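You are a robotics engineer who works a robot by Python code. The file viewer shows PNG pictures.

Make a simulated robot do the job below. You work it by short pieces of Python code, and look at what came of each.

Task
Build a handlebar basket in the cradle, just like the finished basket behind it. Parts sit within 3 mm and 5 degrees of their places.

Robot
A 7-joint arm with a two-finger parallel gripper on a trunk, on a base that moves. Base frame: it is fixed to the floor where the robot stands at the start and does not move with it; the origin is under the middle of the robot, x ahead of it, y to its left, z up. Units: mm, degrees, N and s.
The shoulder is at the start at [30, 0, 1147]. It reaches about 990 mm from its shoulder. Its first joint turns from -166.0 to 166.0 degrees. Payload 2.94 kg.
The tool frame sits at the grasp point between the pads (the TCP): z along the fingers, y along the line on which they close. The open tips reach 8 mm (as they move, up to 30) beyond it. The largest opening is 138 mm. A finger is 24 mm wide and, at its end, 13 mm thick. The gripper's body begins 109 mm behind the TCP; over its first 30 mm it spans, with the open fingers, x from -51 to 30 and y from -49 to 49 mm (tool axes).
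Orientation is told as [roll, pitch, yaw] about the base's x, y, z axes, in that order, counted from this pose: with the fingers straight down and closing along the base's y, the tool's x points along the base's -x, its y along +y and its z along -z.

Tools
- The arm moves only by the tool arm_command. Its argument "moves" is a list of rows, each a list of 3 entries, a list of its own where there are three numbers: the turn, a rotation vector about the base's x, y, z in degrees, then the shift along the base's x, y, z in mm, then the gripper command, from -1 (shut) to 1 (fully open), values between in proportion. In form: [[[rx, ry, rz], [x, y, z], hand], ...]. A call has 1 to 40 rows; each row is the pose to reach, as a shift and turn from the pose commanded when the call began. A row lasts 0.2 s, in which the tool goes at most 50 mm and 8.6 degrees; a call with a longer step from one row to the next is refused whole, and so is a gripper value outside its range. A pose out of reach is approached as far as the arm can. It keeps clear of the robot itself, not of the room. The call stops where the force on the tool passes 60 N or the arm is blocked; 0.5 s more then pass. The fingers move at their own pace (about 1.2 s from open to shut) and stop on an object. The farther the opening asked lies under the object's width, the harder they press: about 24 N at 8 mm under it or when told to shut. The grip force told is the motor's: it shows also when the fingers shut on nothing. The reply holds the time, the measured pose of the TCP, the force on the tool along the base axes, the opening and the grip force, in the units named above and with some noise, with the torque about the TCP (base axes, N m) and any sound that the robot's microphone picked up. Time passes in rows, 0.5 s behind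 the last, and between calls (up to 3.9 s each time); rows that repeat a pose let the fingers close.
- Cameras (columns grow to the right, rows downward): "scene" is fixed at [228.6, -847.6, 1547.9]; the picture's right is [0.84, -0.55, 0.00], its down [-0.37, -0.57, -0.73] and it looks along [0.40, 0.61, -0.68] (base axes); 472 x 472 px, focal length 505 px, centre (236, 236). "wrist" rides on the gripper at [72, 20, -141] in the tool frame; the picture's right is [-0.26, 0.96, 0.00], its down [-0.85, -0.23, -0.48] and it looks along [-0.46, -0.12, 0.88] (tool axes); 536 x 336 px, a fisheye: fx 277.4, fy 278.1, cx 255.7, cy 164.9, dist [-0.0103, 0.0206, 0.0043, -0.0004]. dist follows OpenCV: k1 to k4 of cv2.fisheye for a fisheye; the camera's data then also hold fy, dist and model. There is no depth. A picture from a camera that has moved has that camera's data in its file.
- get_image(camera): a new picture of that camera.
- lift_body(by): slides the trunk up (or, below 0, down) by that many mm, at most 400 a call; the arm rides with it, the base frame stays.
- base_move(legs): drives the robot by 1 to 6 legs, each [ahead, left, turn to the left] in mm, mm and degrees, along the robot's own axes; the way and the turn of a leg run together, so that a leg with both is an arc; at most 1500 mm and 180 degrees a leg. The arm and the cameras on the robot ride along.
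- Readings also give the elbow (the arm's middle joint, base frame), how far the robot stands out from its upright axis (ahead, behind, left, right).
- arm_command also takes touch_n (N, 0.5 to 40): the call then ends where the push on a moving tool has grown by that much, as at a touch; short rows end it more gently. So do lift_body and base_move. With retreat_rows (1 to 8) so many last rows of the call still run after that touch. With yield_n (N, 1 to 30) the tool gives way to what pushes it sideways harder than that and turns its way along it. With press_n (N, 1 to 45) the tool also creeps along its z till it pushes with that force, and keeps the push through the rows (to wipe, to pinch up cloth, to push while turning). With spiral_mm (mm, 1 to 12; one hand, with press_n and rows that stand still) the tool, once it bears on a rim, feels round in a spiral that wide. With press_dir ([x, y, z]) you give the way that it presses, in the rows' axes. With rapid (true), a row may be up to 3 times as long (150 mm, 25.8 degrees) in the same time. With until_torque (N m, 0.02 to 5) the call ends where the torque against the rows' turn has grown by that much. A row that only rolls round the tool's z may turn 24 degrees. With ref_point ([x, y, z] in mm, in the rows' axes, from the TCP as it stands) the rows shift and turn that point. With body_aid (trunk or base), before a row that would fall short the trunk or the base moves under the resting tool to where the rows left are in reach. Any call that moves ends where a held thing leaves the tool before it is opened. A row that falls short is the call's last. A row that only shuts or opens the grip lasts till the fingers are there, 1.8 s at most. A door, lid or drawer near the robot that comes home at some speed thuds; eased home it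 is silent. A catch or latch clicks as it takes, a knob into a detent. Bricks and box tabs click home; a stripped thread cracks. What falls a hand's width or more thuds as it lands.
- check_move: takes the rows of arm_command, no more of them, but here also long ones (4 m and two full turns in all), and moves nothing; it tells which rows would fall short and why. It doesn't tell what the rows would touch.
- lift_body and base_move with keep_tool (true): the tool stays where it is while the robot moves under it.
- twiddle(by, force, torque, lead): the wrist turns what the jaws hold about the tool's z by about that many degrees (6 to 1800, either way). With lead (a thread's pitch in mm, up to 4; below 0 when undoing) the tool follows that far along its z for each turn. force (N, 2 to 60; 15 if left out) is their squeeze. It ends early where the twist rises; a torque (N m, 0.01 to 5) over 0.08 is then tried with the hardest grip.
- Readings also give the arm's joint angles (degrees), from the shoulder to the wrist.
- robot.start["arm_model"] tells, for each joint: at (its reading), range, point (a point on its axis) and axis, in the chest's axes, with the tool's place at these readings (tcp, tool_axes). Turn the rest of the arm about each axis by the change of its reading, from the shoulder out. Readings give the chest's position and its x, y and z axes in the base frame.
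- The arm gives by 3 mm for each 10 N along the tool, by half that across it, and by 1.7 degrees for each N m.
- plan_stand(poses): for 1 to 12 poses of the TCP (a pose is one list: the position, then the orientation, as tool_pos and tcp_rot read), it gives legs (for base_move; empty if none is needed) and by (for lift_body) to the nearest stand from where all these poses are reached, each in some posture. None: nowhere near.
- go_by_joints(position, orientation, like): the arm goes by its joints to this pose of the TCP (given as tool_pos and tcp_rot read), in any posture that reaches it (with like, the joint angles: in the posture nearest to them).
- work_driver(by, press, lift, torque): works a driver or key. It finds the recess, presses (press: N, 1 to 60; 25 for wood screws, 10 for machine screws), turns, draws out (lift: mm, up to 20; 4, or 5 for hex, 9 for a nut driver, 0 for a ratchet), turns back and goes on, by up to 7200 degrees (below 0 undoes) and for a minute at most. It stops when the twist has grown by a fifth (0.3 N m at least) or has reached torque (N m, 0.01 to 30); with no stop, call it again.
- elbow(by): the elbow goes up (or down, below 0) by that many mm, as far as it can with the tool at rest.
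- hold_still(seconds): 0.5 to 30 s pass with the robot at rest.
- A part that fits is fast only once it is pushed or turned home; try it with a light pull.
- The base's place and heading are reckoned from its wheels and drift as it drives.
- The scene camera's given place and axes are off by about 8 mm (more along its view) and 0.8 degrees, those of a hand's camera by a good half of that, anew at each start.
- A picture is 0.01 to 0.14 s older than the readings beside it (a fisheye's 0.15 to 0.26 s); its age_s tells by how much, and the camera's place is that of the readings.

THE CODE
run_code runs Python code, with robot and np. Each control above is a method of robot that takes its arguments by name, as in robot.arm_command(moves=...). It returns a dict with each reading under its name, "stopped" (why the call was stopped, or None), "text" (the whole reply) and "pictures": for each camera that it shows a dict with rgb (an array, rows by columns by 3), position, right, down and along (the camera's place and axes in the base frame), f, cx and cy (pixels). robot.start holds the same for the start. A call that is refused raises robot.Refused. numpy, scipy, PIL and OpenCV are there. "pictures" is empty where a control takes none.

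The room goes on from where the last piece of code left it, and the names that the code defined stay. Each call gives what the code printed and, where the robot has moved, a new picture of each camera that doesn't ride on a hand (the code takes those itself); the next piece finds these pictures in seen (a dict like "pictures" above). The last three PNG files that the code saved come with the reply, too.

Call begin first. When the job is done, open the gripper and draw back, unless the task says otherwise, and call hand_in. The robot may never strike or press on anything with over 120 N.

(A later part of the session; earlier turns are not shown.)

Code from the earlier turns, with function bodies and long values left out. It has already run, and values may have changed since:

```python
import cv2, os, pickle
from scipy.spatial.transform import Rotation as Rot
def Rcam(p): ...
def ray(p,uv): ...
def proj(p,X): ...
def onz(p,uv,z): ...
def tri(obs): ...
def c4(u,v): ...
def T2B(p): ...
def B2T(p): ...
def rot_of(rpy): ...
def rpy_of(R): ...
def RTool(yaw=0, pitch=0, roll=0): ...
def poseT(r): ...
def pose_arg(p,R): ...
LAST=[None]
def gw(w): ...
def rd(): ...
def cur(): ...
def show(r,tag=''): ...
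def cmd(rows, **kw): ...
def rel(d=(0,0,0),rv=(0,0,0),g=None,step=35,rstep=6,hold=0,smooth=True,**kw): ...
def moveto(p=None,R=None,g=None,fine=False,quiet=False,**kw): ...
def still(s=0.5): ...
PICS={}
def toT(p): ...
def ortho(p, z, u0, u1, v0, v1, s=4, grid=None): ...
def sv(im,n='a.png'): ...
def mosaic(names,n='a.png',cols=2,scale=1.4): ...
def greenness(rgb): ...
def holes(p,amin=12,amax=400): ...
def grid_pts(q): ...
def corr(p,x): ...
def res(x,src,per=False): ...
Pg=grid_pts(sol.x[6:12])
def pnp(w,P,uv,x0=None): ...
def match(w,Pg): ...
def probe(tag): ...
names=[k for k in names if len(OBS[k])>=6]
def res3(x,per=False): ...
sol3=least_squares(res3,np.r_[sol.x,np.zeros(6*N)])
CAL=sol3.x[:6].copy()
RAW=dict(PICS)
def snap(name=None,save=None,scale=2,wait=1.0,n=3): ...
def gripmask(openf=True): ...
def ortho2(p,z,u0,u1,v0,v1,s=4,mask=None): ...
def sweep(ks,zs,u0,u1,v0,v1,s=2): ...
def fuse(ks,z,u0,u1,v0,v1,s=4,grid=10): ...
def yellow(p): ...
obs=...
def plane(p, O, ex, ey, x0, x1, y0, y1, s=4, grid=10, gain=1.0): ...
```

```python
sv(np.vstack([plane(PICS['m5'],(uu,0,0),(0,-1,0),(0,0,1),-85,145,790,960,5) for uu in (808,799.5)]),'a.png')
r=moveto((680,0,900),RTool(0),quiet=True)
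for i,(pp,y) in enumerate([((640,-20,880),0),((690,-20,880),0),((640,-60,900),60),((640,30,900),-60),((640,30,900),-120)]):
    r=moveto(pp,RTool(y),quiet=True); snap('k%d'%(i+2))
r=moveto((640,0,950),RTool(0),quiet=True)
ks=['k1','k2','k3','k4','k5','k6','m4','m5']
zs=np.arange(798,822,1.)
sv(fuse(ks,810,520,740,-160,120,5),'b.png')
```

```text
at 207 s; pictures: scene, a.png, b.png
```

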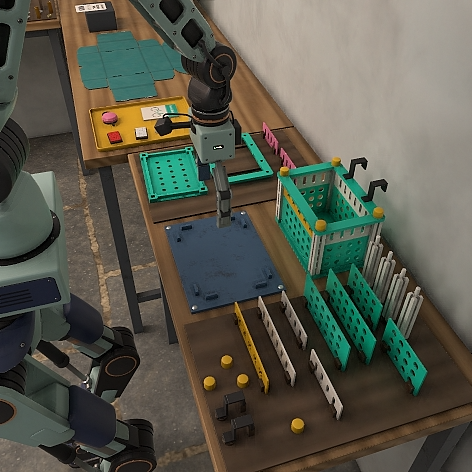

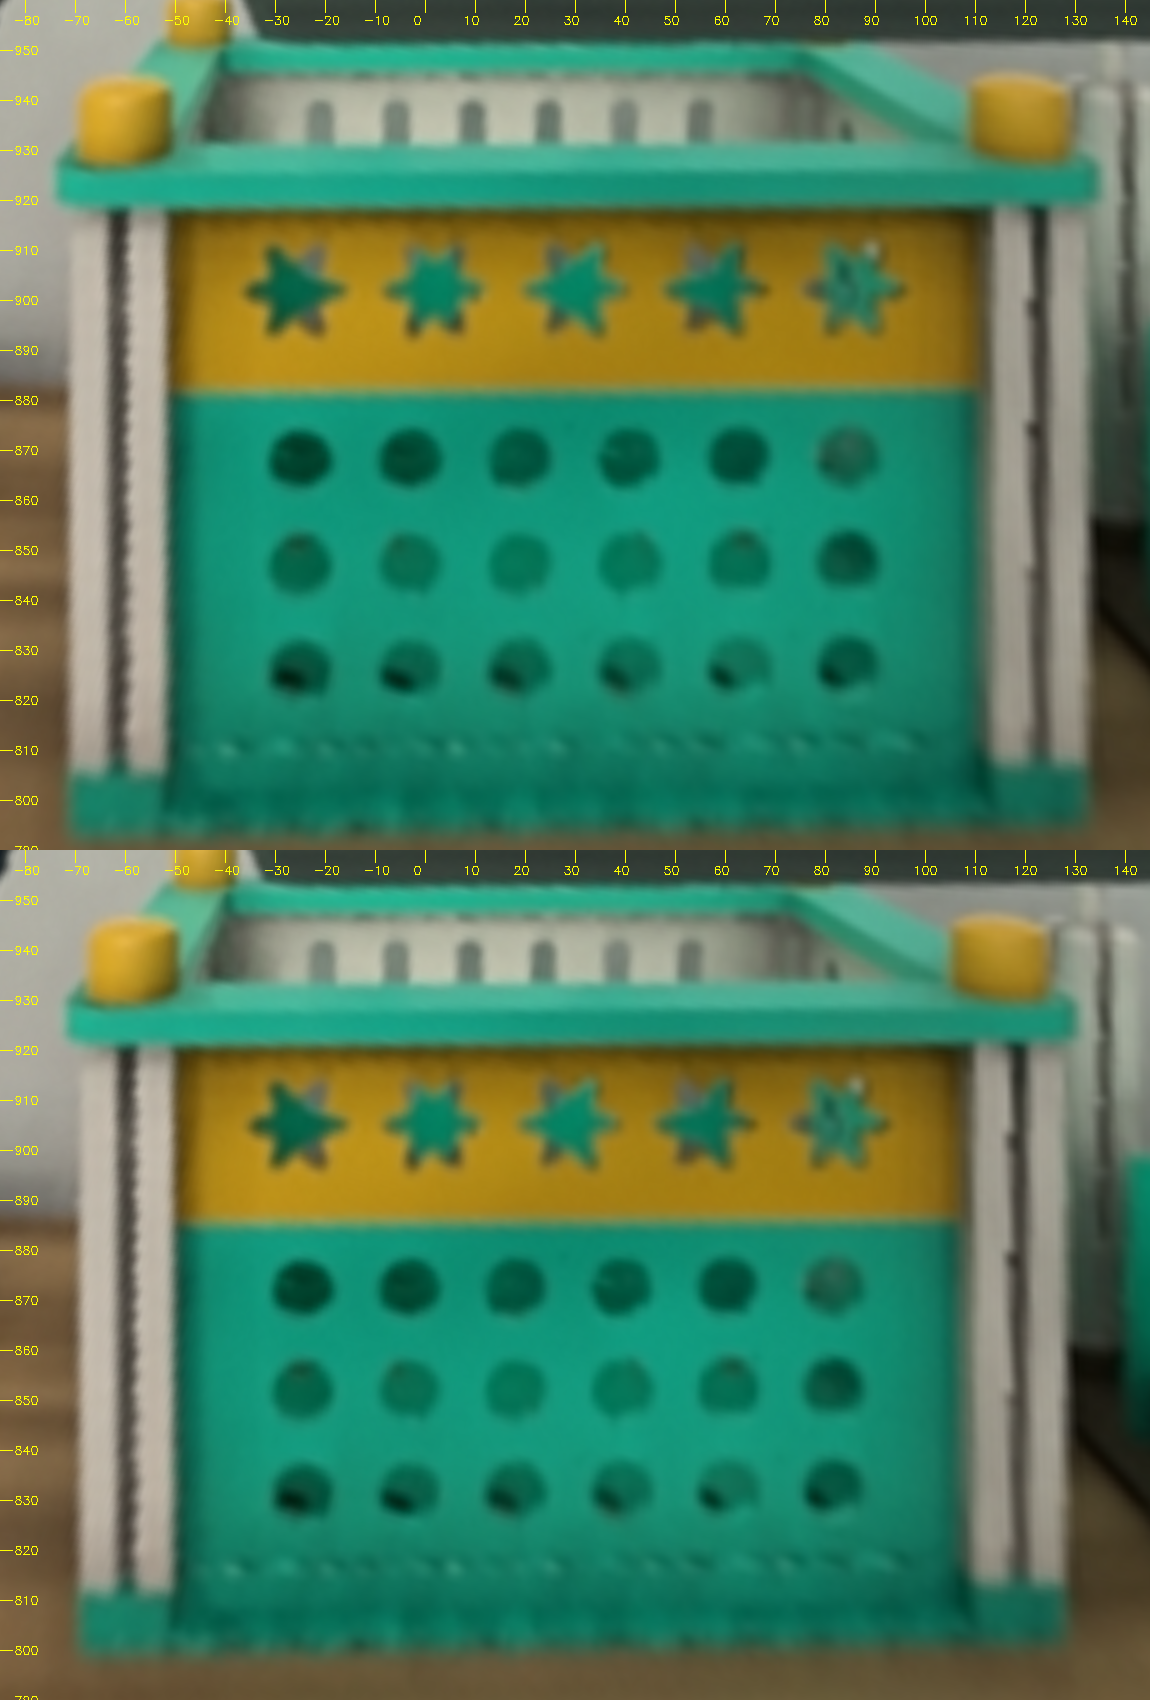

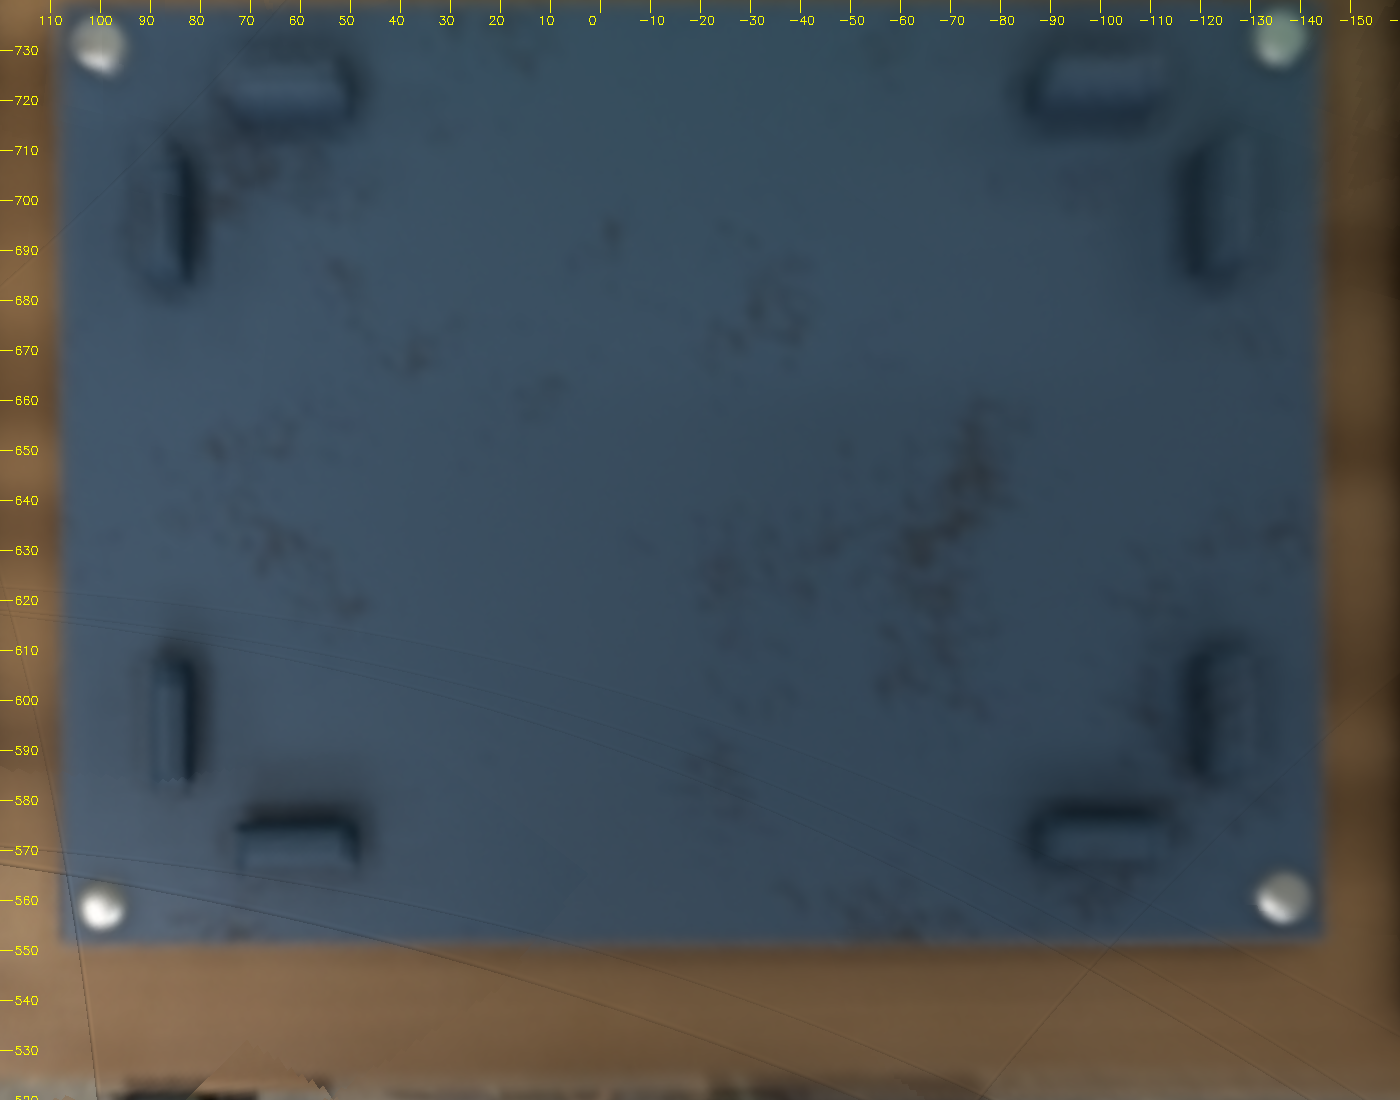

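```python
zs=np.arange(800,816,1.)
o=sweep(ks,zs,615,655,-85,-55); print(zs[o[:,0].argmax()],o[:,0].round(2),o[0,1])
o=sweep(ks,zs,615,675,30,80); print(zs[o[:,0].argmax()],o[:,0].round(2),o[0,1])
def enh(im,g=2.2,off=20): return np.clip((im.astype(float)-off)*g,0,255).astype(np.uint8)
sv(np.vstack([np.hstack([enh(ortho(PICS[k],z,540,750,-155,120,3,20)) for k in kk]) for kk,z in ((['k2','k3'],806),(['k4','k6'],806))]),'a.png')
```

```text
807.0 [0.65 0.69 0.73 0.77 0.81 0.85 0.88 0.9  0.9  0.87 0.83 0.79 0.74 0.69 0.65 0.61] 8.0
808.0 [0.52 0.55 0.58 0.61 0.63 0.68 0.72 0.76 0.77 0.75 0.71 0.67 0.63 0.59 0.56 0.54] 5.0
at 207 s; pictures: a.png
```

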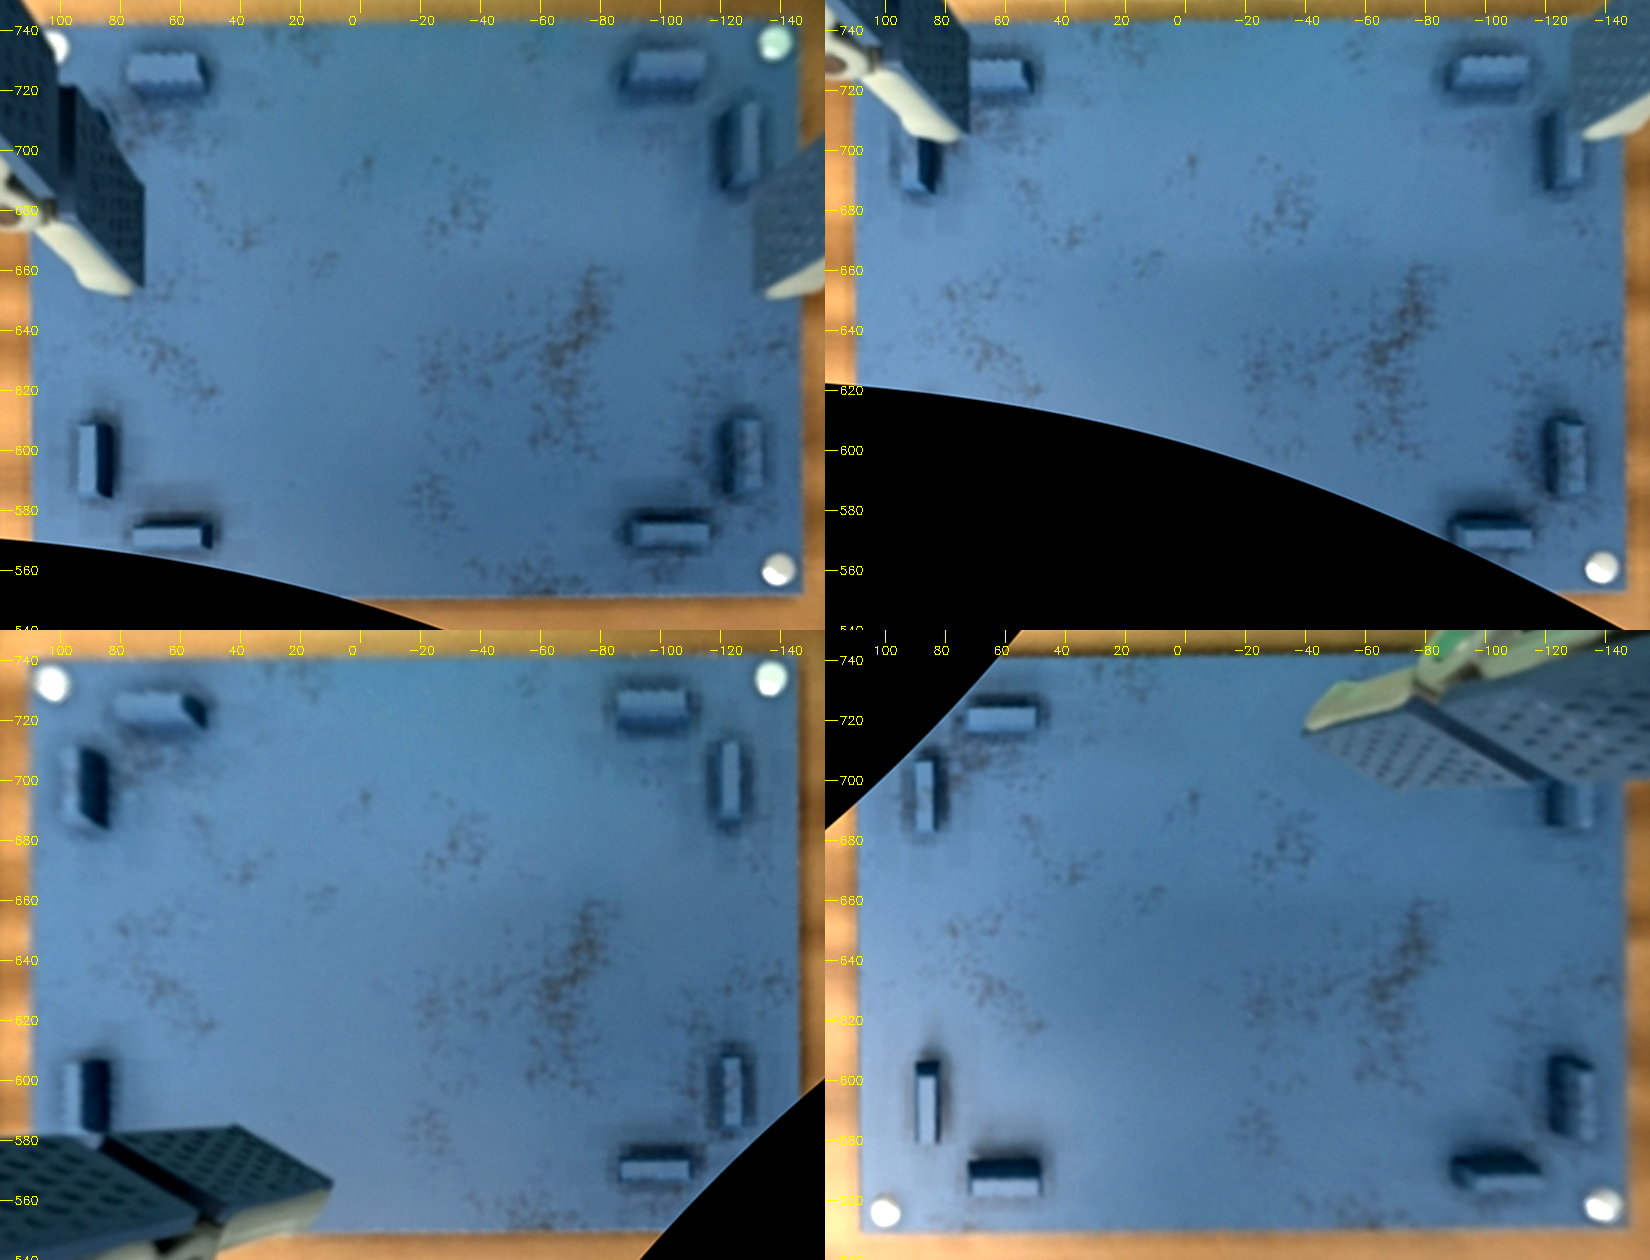

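```python
r=moveto((640,-200,1000),RTool(0),quiet=True)
vs=[((600,-380,900),0),((650,-260,900),0),((760,-280,1000),0),((860,-260,1010),0),((860,-330,1010),60),((760,-380,1000),90),((620,-400,920),90),((620,-330,920),-60),((760,-250,1010),-70)]
for i,(pp,y) in enumerate(vs):
    if i==7: moveto((620,-380,930),RTool(10),quiet=True)
    r=moveto(pp,RTool(y),quiet=True); snap('t%d'%i); print(i,r['joint angles'])
mosaic(['t%d'%i for i in range(4)],'a.png',scale=1.7)
mosaic(['t%d'%i for i in range(4,9)],'b.png',scale=1.7)
```

```text
0 [55.9, 31.9, 13.0, 113.5, -12.1, 36.0, -34.8]
1 [40.2, 28.1, 13.1, 120.5, -11.6, 32.3, -18.4]
2 [37.1, 31.3, 16.9, 93.9, -10.4, 56.2, -17.0]
3 [27.9, 44.2, 15.9, 69.6, -11.8, 67.8, -12.1]
4 [38.2, 50.7, 26.3, 60.1, -21.1, 73.6, -74.6]
5 [56.0, 42.4, 34.9, 81.3, -25.3, 63.9, -107.1]
6 [71.2, 35.5, 32.4, 108.1, -26.5, 43.7, -114.0]
7 [36.6, 26.8, -2.6, 116.9, 2.3, 36.2, 19.4]
8 [18.8, 28.0, -3.8, 95.9, 2.3, 56.3, 46.8]
at 240 s; pictures: scene, a.png, b.png
```

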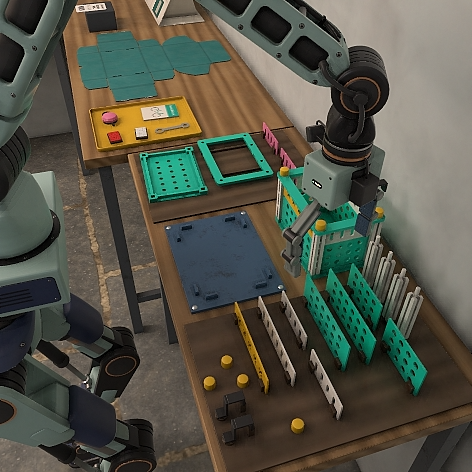

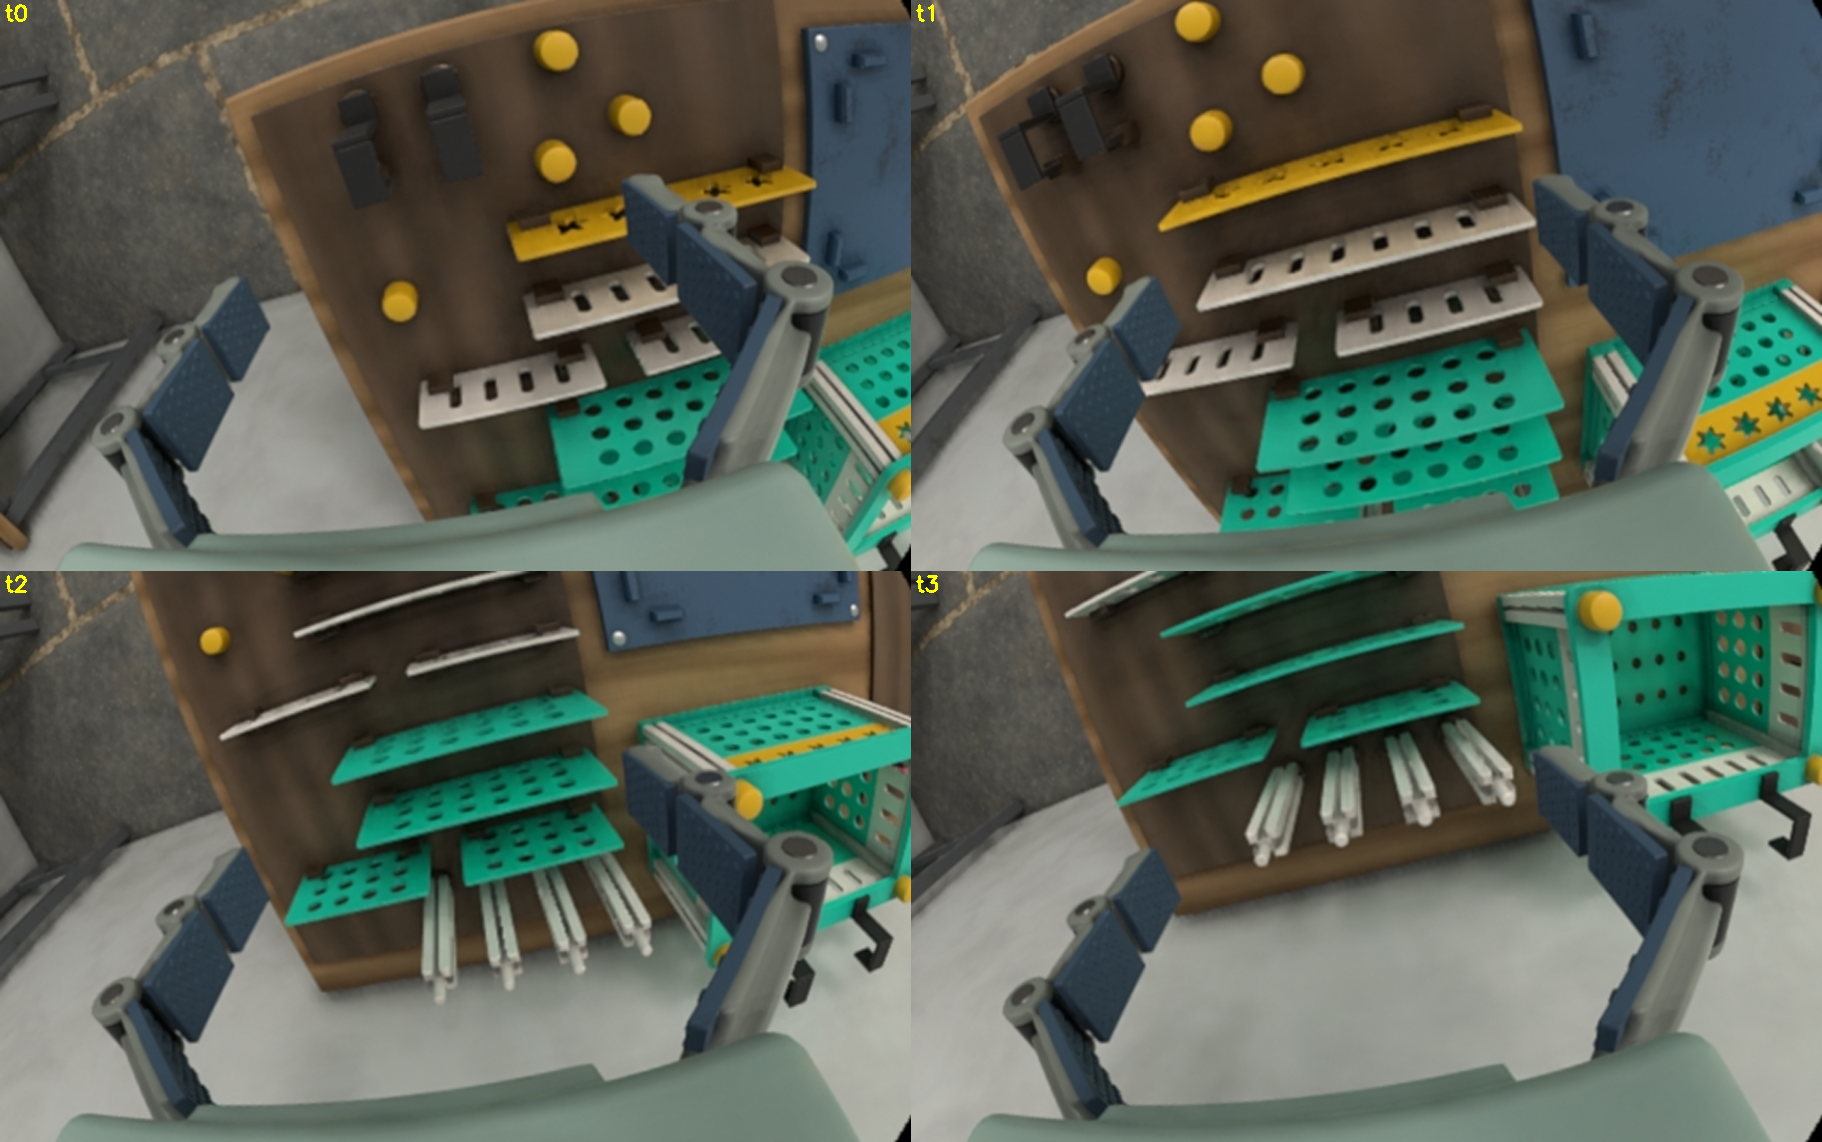

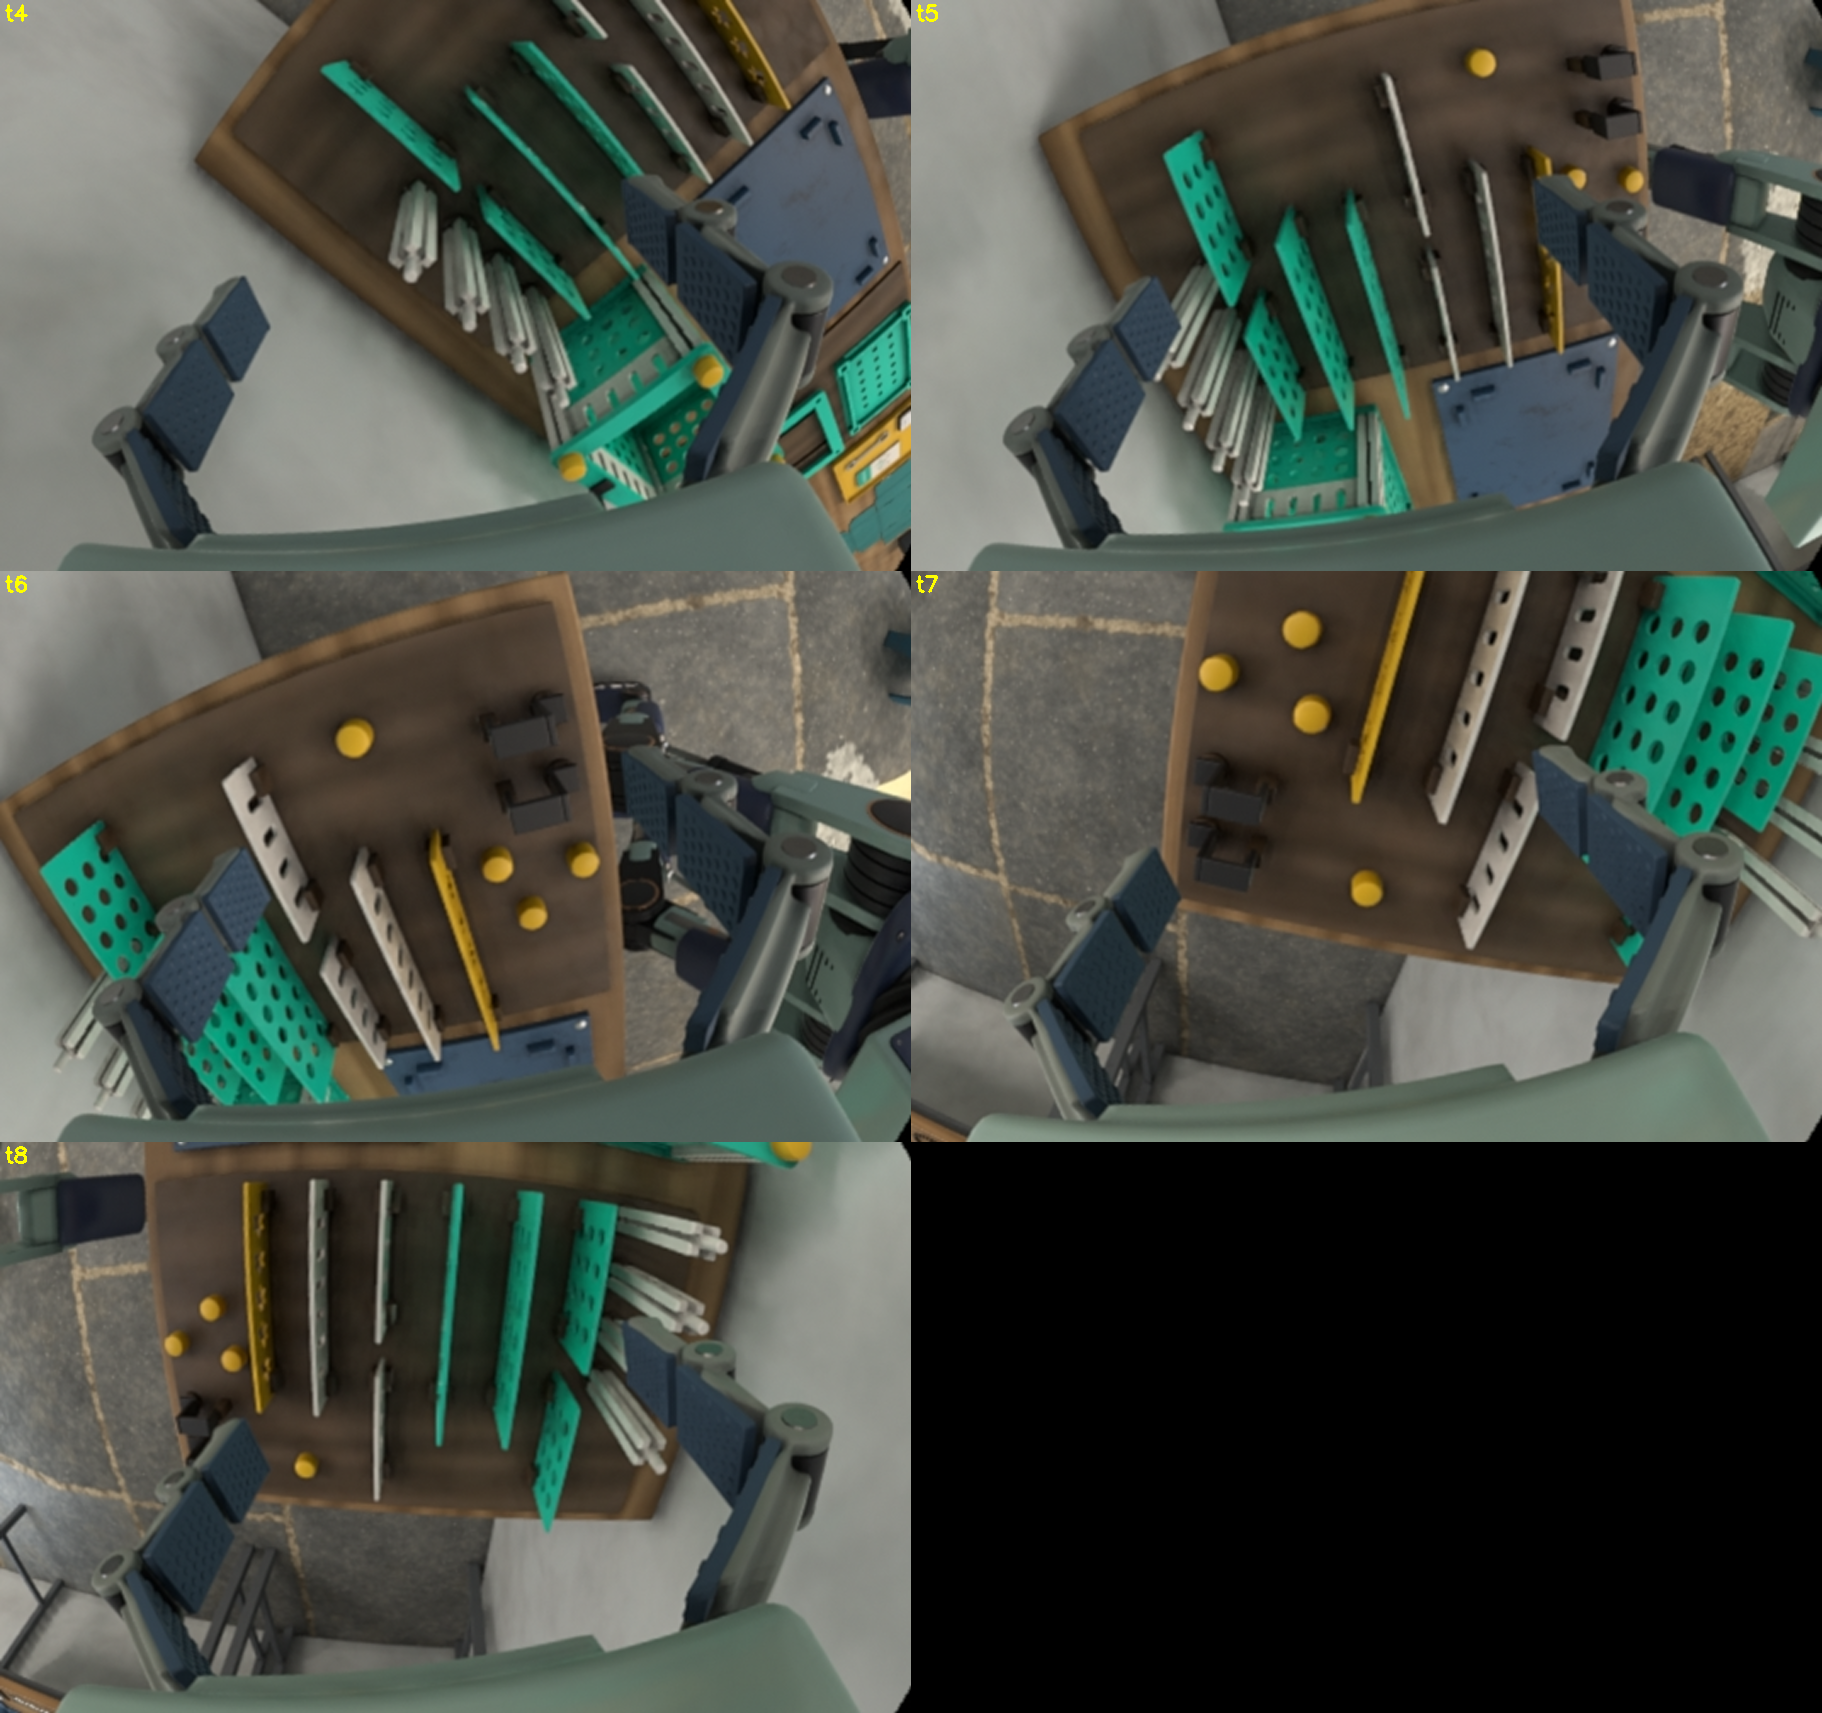

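```python
r=moveto((650,-100,1010),RTool(0),quiet=True)
r=moveto((650,-18,880),RTool(0))
def grip(w,**kw):
    g=gw(w); r=cmd([((0,0,0),(0,0,0),g)]*2,**kw); return r
for w in (80,40,20,0):
    r=grip(w); show(r); snap('g%d'%w); print(LAST[0]['width'])
mosaic(['g80','g40','g20','g0'],scale=1.7)
```

```text
t 245.5 p [651.5 -16.7 880.8] rpy [ 0.  -0.1  0.1] F [ 0.4  0.3 -0.5] M [-0.02  0.04  0.  ] w 137.8 gf 0.1 | stop: None | joints allow a turn about the tool's z of: [220.0, -240.0]
 t 246.7 p [651.5 -16.9 881.3] rpy [ 0.1 -0.2  0.1] F [0.2 0.2 0.1] M [-0.05  0.02  0.  ] w 79.6 gf 0.2 | stop: None | mean force: [0.01, 0.19, -0.26] ; joints allow a turn about the tool's z of: [220.0, -240.0]
79.6
 t 248.7 p [651.5 -16.9 881.3] rpy [ 0.1 -0.2  0.1] F [-0.1  0.4 -0.5] M [0.   0.02 0.02] w 39.6 gf 0.0 | stop: None | mean force: [-0.15, 0.02, -0.24] ; joints allow a turn about the tool's z of: [220.0, -240.0]
39.6
 t 250.5 p [651.5 -16.9 881.3] rpy [ 0.1 -0.2  0.1] F [-0.6 -0.4  0.5] M [ 0.    0.02 -0.01] w 19.3 gf 0.1 | stop: None | mean force: [-0.01, -0.29, -0.08] ; joints allow a turn about the tool's z of: [220.0, -240.0]
19.3
 t 252.5 p [651.5 -16.9 881.3] rpy [ 0.1 -0.2  0.1] F [ 0.3  0.5 -0.3] M [0.03 0.02 0.01] w 0.2 gf 19.0 | stop: None | mean force: [-0.1, -0.21, 0.13] ; joints allow a turn about the tool's z of: [220.0, -240.0]
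0.2
at 254 s; pictures: scene, a.png
```

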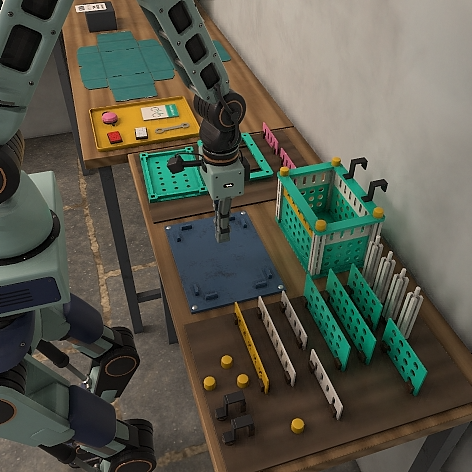

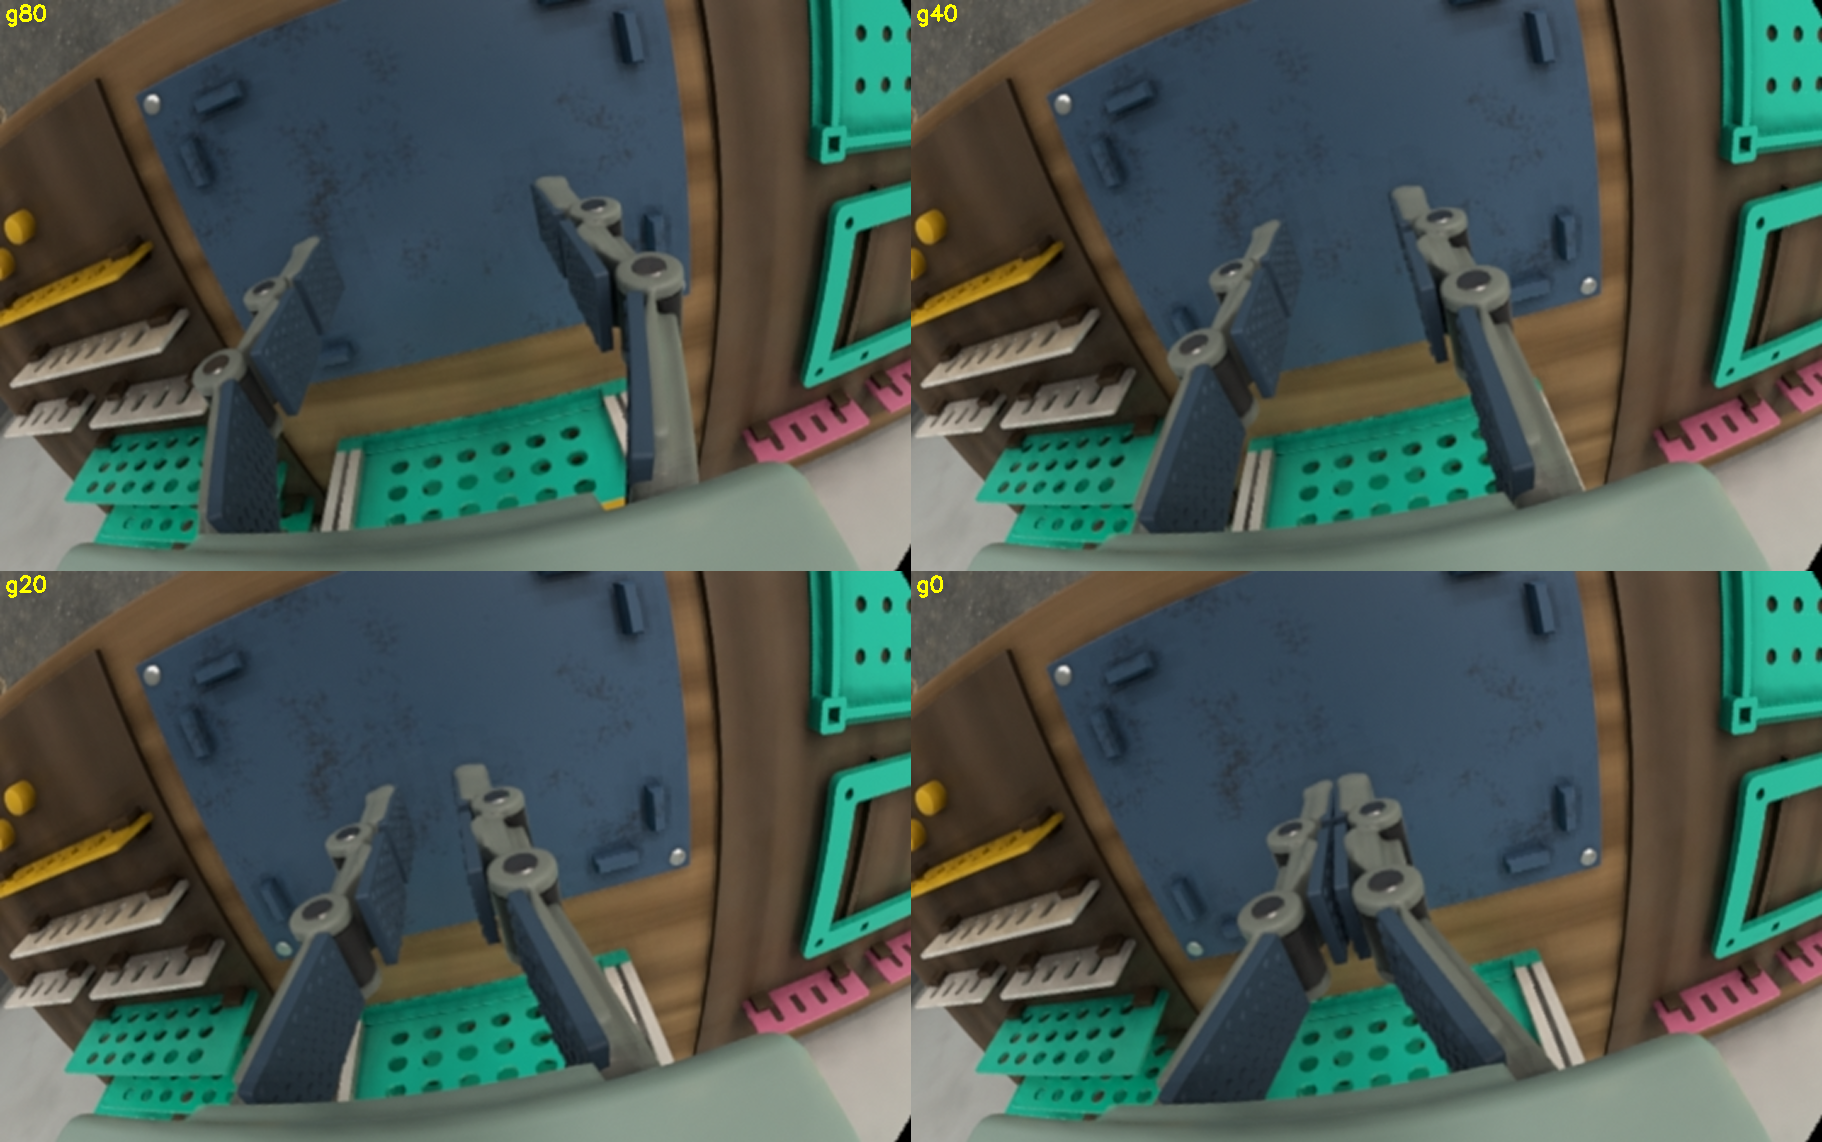

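```python
r=moveto((650,-18,850),RTool(0))
r=rel((0,0,-25),step=2,smooth=False,touch_n=3); show(r); r=still(1); show(r); snap('touch0')
r=rel((0,0,8)); r=grip(30); show(r)
r=rel((0,0,-15),step=1.5,smooth=False,touch_n=3); show(r); r=still(1); show(r); snap('touch30')
r=rel((0,0,20)); show(r)
```

```text
t 254.2 p [649.1 -18.  849. ] rpy [-0.4  0.5  0.1] F [-0.1  0.1 -0.2] M [-0.02 -0.03  0.01] w 0.2 gf 19.1 | stop: None | joints allow a turn about the tool's z of: [230.0, -240.0]
 t 256.6 p [648.1 -19.2 834. ] rpy [-0.4  0.5  0.1] F [ 0.9 -0.   0.6] M [ 0.01 -0.01 -0.02] w 0.2 gf 19.5 | stop: stopped in row 10: the force on the tool changed by as much as was asked; the commanded pose now lies on the row's line, as far along as the tool got | joints allow a turn about the tool's z of: [230.0, -240.0] ; stopped in row 10: the force on the tool changed by as much as was asked; the commanded pose now lies on the row's line, as far along as the tool got
 t 257.6 p [648.1 -19.2 834. ] rpy [-0.4  0.5  0.1] F [-0.3 -0.9  0.2] M [-0.02  0.02  0.05] w 0.2 gf 19.1 | stop: None | mean force: [0.04, 0.32, 0.46]
 t 260.1 p [648.3 -18.6 843.4] rpy [-0.4  0.5  0.1] F [-0.2 -0.6  1.2] M [-0.    0.01  0.02] w 29.9 gf 0.1 | stop: None | mean force: [-0.03, 0.27, 0.19] ; joints allow a turn about the tool's z of: [230.0, -240.0]
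 t 261.6 p [649.5 -18.9 838.3] rpy [-0.4  0.5  0.1] F [0.7 0.6 0.4] M [0. 0. 0.] w 29.9 gf 0.0 | stop: stopped in row 5: the force on the tool changed by as much as was asked; the commanded pose now lies on the row's line, as far along as the tool got | joints allow a turn about the tool's z of: [230.0, -240.0] ; stopped in row 5: the force on the tool changed by as much as was asked; the commanded pose now lies on the row's line, as far along as the tool got
 t 262.6 p [649.3 -18.8 838.3] rpy [-0.4  0.5  0.1] F [-0.5  0.4  0.1] M [ 0.01 -0.04 -0.04] w 29.9 gf 0.1 | stop: None | mean force: [0.36, 0.1, 0.31]
 t 264.3 p [648.7 -18.7 857. ] rpy [-0.4  0.5  0.1] F [-0.2  0.1  0.2] M [-0.01 -0.    0.01] w 29.9 gf 0.0 | stop: None | joints allow a turn about the tool's z of: [220.0, -240.0]
at 264 s; pictures: scene
```

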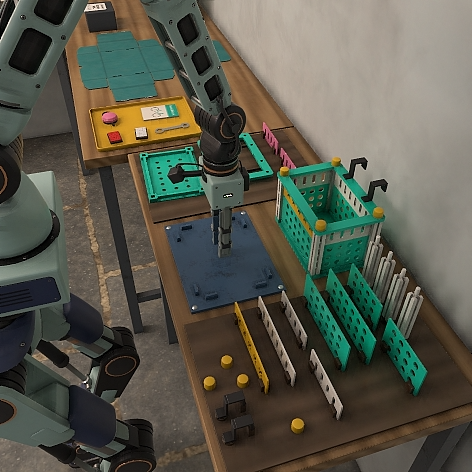

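```python
# nominal camera in tool frame (+ calibration)
allk=[k for k in RAW if 'tp' in RAW[k]]
HEt=np.mean([RAW[k]['tR'].T@(RAW[k]['position']-RAW[k]['tp']) for k in allk],0)
HER=Rot.from_matrix([RAW[k]['tR'].T@Rcam(RAW[k]).T for k in allk]).mean().as_matrix()
print(HEt,HER.T,np.std([RAW[k]['tR'].T@(RAW[k]['position']-RAW[k]['tp']) for k in allk],0))
def intool(p):
    q=dict(p); q['position']=HEt.copy(); q['right'],q['down'],q['along']=HER.T
    return corr(q,CAL)
print(intool(PICS['g0'])['position'])
sv(np.hstack([plane(intool(PICS[k]),(12,0,0),(0,1,0),(0,0,1),-w,w,-60,45,6,gain=1.6) for k,w in (('g0',30),('g20',40),('g40',50))]),'a.png')
sv(np.hstack([plane(intool(PICS[k]),(12,0,0),(0,1,0),(0,0,1),-w,w,-60,45,5,gain=1.6) for k,w in (('g80',70),('c11',95))]),'b.png')
```

```text
[  72.92   19.55 -141.22] [[-0.26  0.97  0.  ]
 [-0.85 -0.23 -0.48]
 [-0.46 -0.12  0.88]] [0.84 0.86 0.79]
[  69.24   20.93 -138.62]
at 264 s; pictures: a.png, b.png
```

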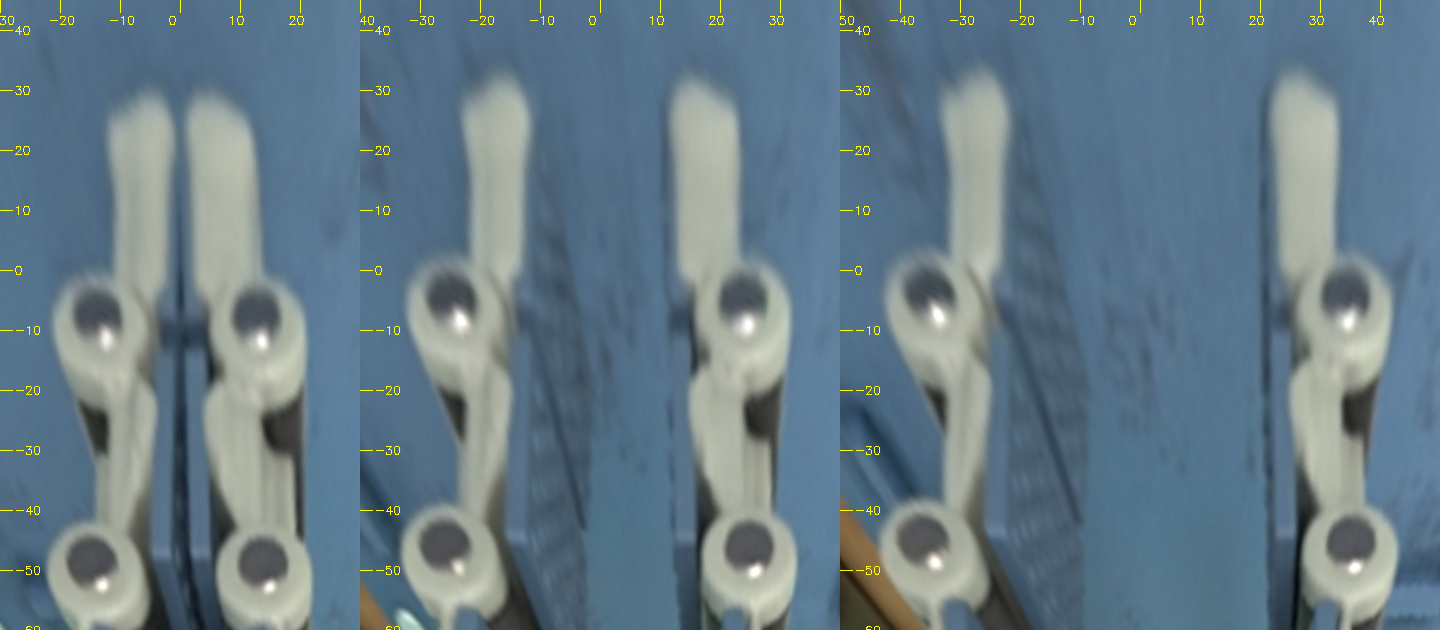

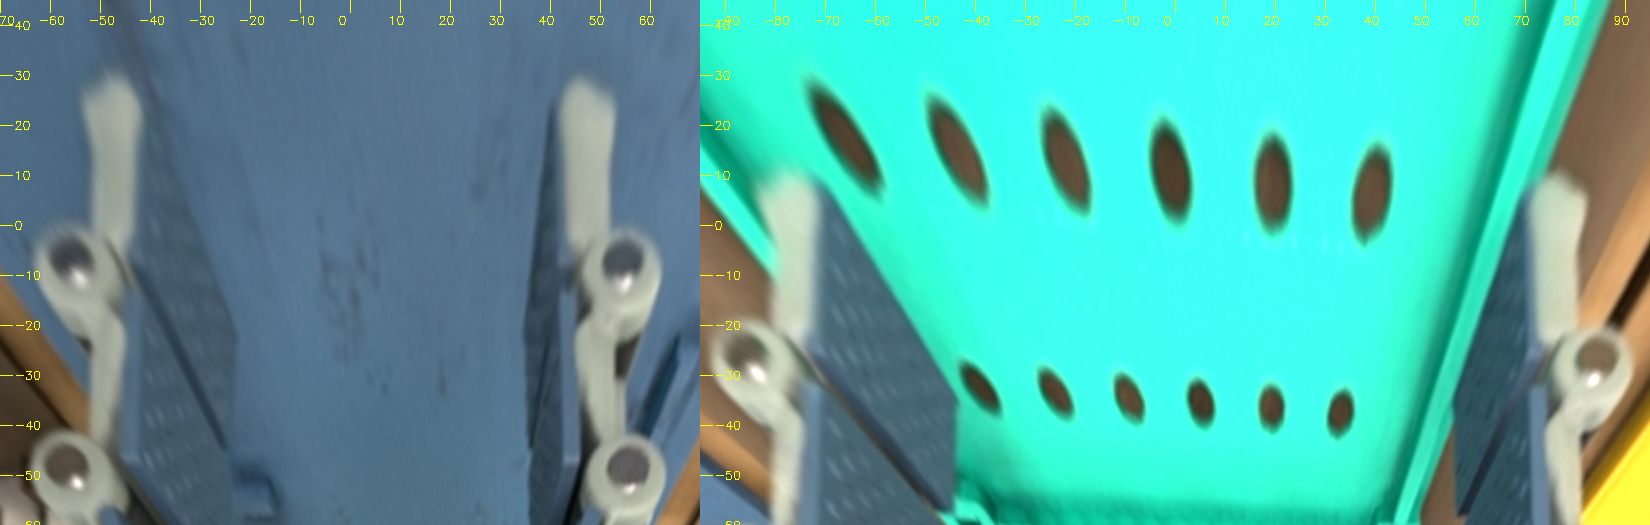

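```python
def tip(w): return 30.2-65+np.sqrt(65**2-(w/2-19.7)**2)
HEt_read=HEt.copy()
HEt=np.array([72.2,19.55,-141.2])
CT=intool(PICS['g0'])   # true camera in tool frame
CTp=CT['position'].copy(); CTR=Rcam(CT).T.copy()
def tool_from_cam(p):
    R=Rcam(p).T@CTR.T; return p['position']-R@CTp, R
def meas(w=None,wait=1.0):
    if w is None: w=snap(wait=wait,n=1)
    p1,R1=tool_from_cam(w); R2=w['tR']; p2=w['tp']+R2@(HEt_read-HEt)
    return (p1+p2)/2, Rot.from_matrix([R1,R2]).mean().as_matrix()
def goto(p,R,g=None,tol=0.6,rtol=0.25,it=4,quiet=False,**kw):
    p=np.array(p,float)
    r=moveto(p,R,g,quiet=True,**kw)
    if r['stopped']: return r
    for i in range(it+1):
        pm,Rm=meas(); e=p-pm; er=Rot.from_matrix(R@Rm.T).as_rotvec(degrees=True)
        if (np.abs(e).max()<tol and np.abs(er).max()<rtol) or i==it: break
        r=rel(e*0.8,er*0.8)
        if r['stopped']: show(r); break
    if not quiet: print('goto',p,'err',e,er,'it',i)
    return r
FL=np.array([606.75,296.3]); FLa=-2.6
r=moveto((640,100,900),RTool(40),g=gw(132),quiet=True)
r=goto((*FL,850),RTool(90+FLa))
w=snap('fl1','b.png'); o=match(w,Pg); c,e=pnp(w,Pg[o[:,0].astype(int)],o[:,1:]); print(len(o),e,tool_from_cam(c)[0],rpy_of(tool_from_cam(c)[1]),meas(w)[0],LAST[0]['width'])
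```

```text
goto [606.75 296.3  850.  ] err [-0.09 -0.05  0.14] [ 0.   -0.32  0.02] it 4
4 0.054418272242377774 [606.4  295.65 850.  ] [ 0.32  0.36 87.02] [606.85 296.36 849.91] 131.6
at 277 s; pictures: scene, b.png
```

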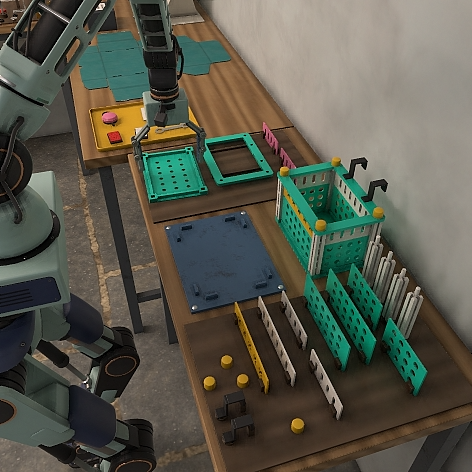

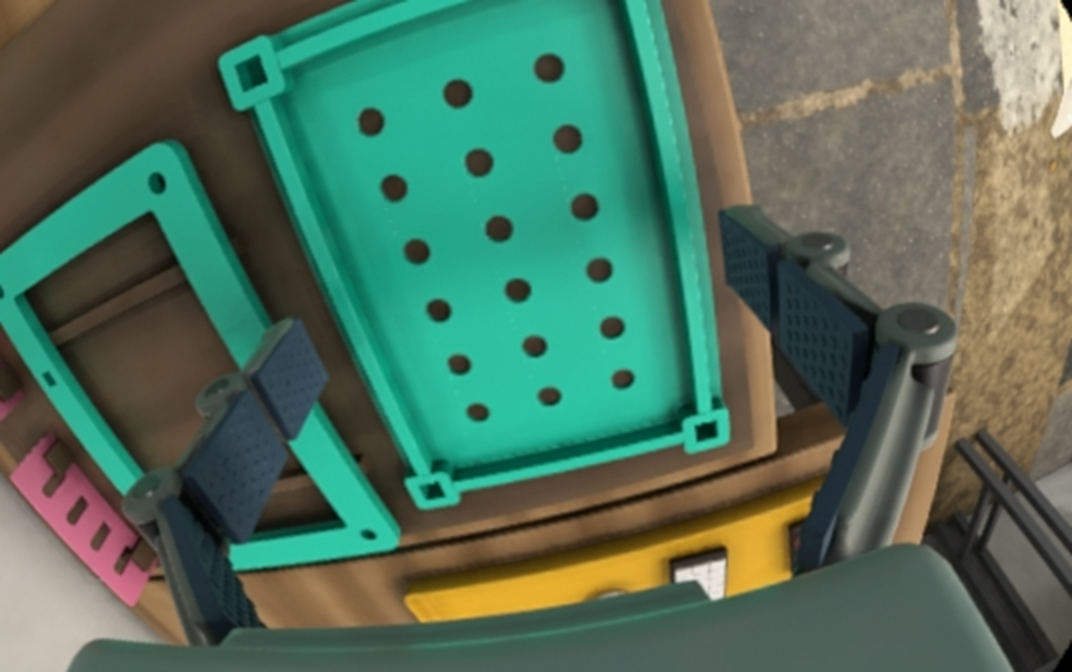

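```python
def match(w,Pg,tol=6):
    h=holes(w); o=[]
    uv=proj(w,Pg)
    for a in h:
        d=np.linalg.norm(uv-a[:2],axis=1)
        if d.min()<tol: o.append((d.argmin(),a[0],a[1]))
    return np.array(o)
Pg=grid_pts(sol3.x[6:12])
o=match(w,Pg); c,e=pnp(w,Pg[o[:,0].astype(int)],o[:,1:]); print(len(o),e,tool_from_cam(c)[0],rpy_of(tool_from_cam(c)[1]))
rk=names+['f3','m0','m1']
zs=np.arange(812,832,1.)
for cc in [(715,205),(715,385),(835,205)]:
    o=sweep(rk,zs,cc[0]-14,cc[0]+14,cc[1]-14,cc[1]+14); print(cc,zs[o[:,0].argmax()],o[:,0].round(2),o[0,1])
sv(fuse(rk,822,670,880,180,420,5),'a.png')
```

```text
18 0.05795909645851031 [606.71 296.4  849.76] [ 0.19  0.21 87.34]
(715, 205) 820.0 [0.75 0.79 0.83 0.87 0.91 0.94 0.97 0.98 0.99 0.97 0.95 0.93 0.9  0.86 0.82 0.79 0.74 0.7  0.64 0.56] 25.0
(715, 385) 820.0 [0.58 0.68 0.77 0.85 0.9  0.94 0.97 0.98 0.98 0.97 0.95 0.91 0.88 0.84 0.8  0.76 0.73 0.7  0.67 0.64] 20.0
(835, 205) 820.0 [0.72 0.75 0.79 0.84 0.88 0.91 0.95 0.97 0.97 0.95 0.92 0.88 0.84 0.79 0.74 0.69 0.65 0.59 0.54 0.48] 16.0
at 277 s; pictures: a.png
```

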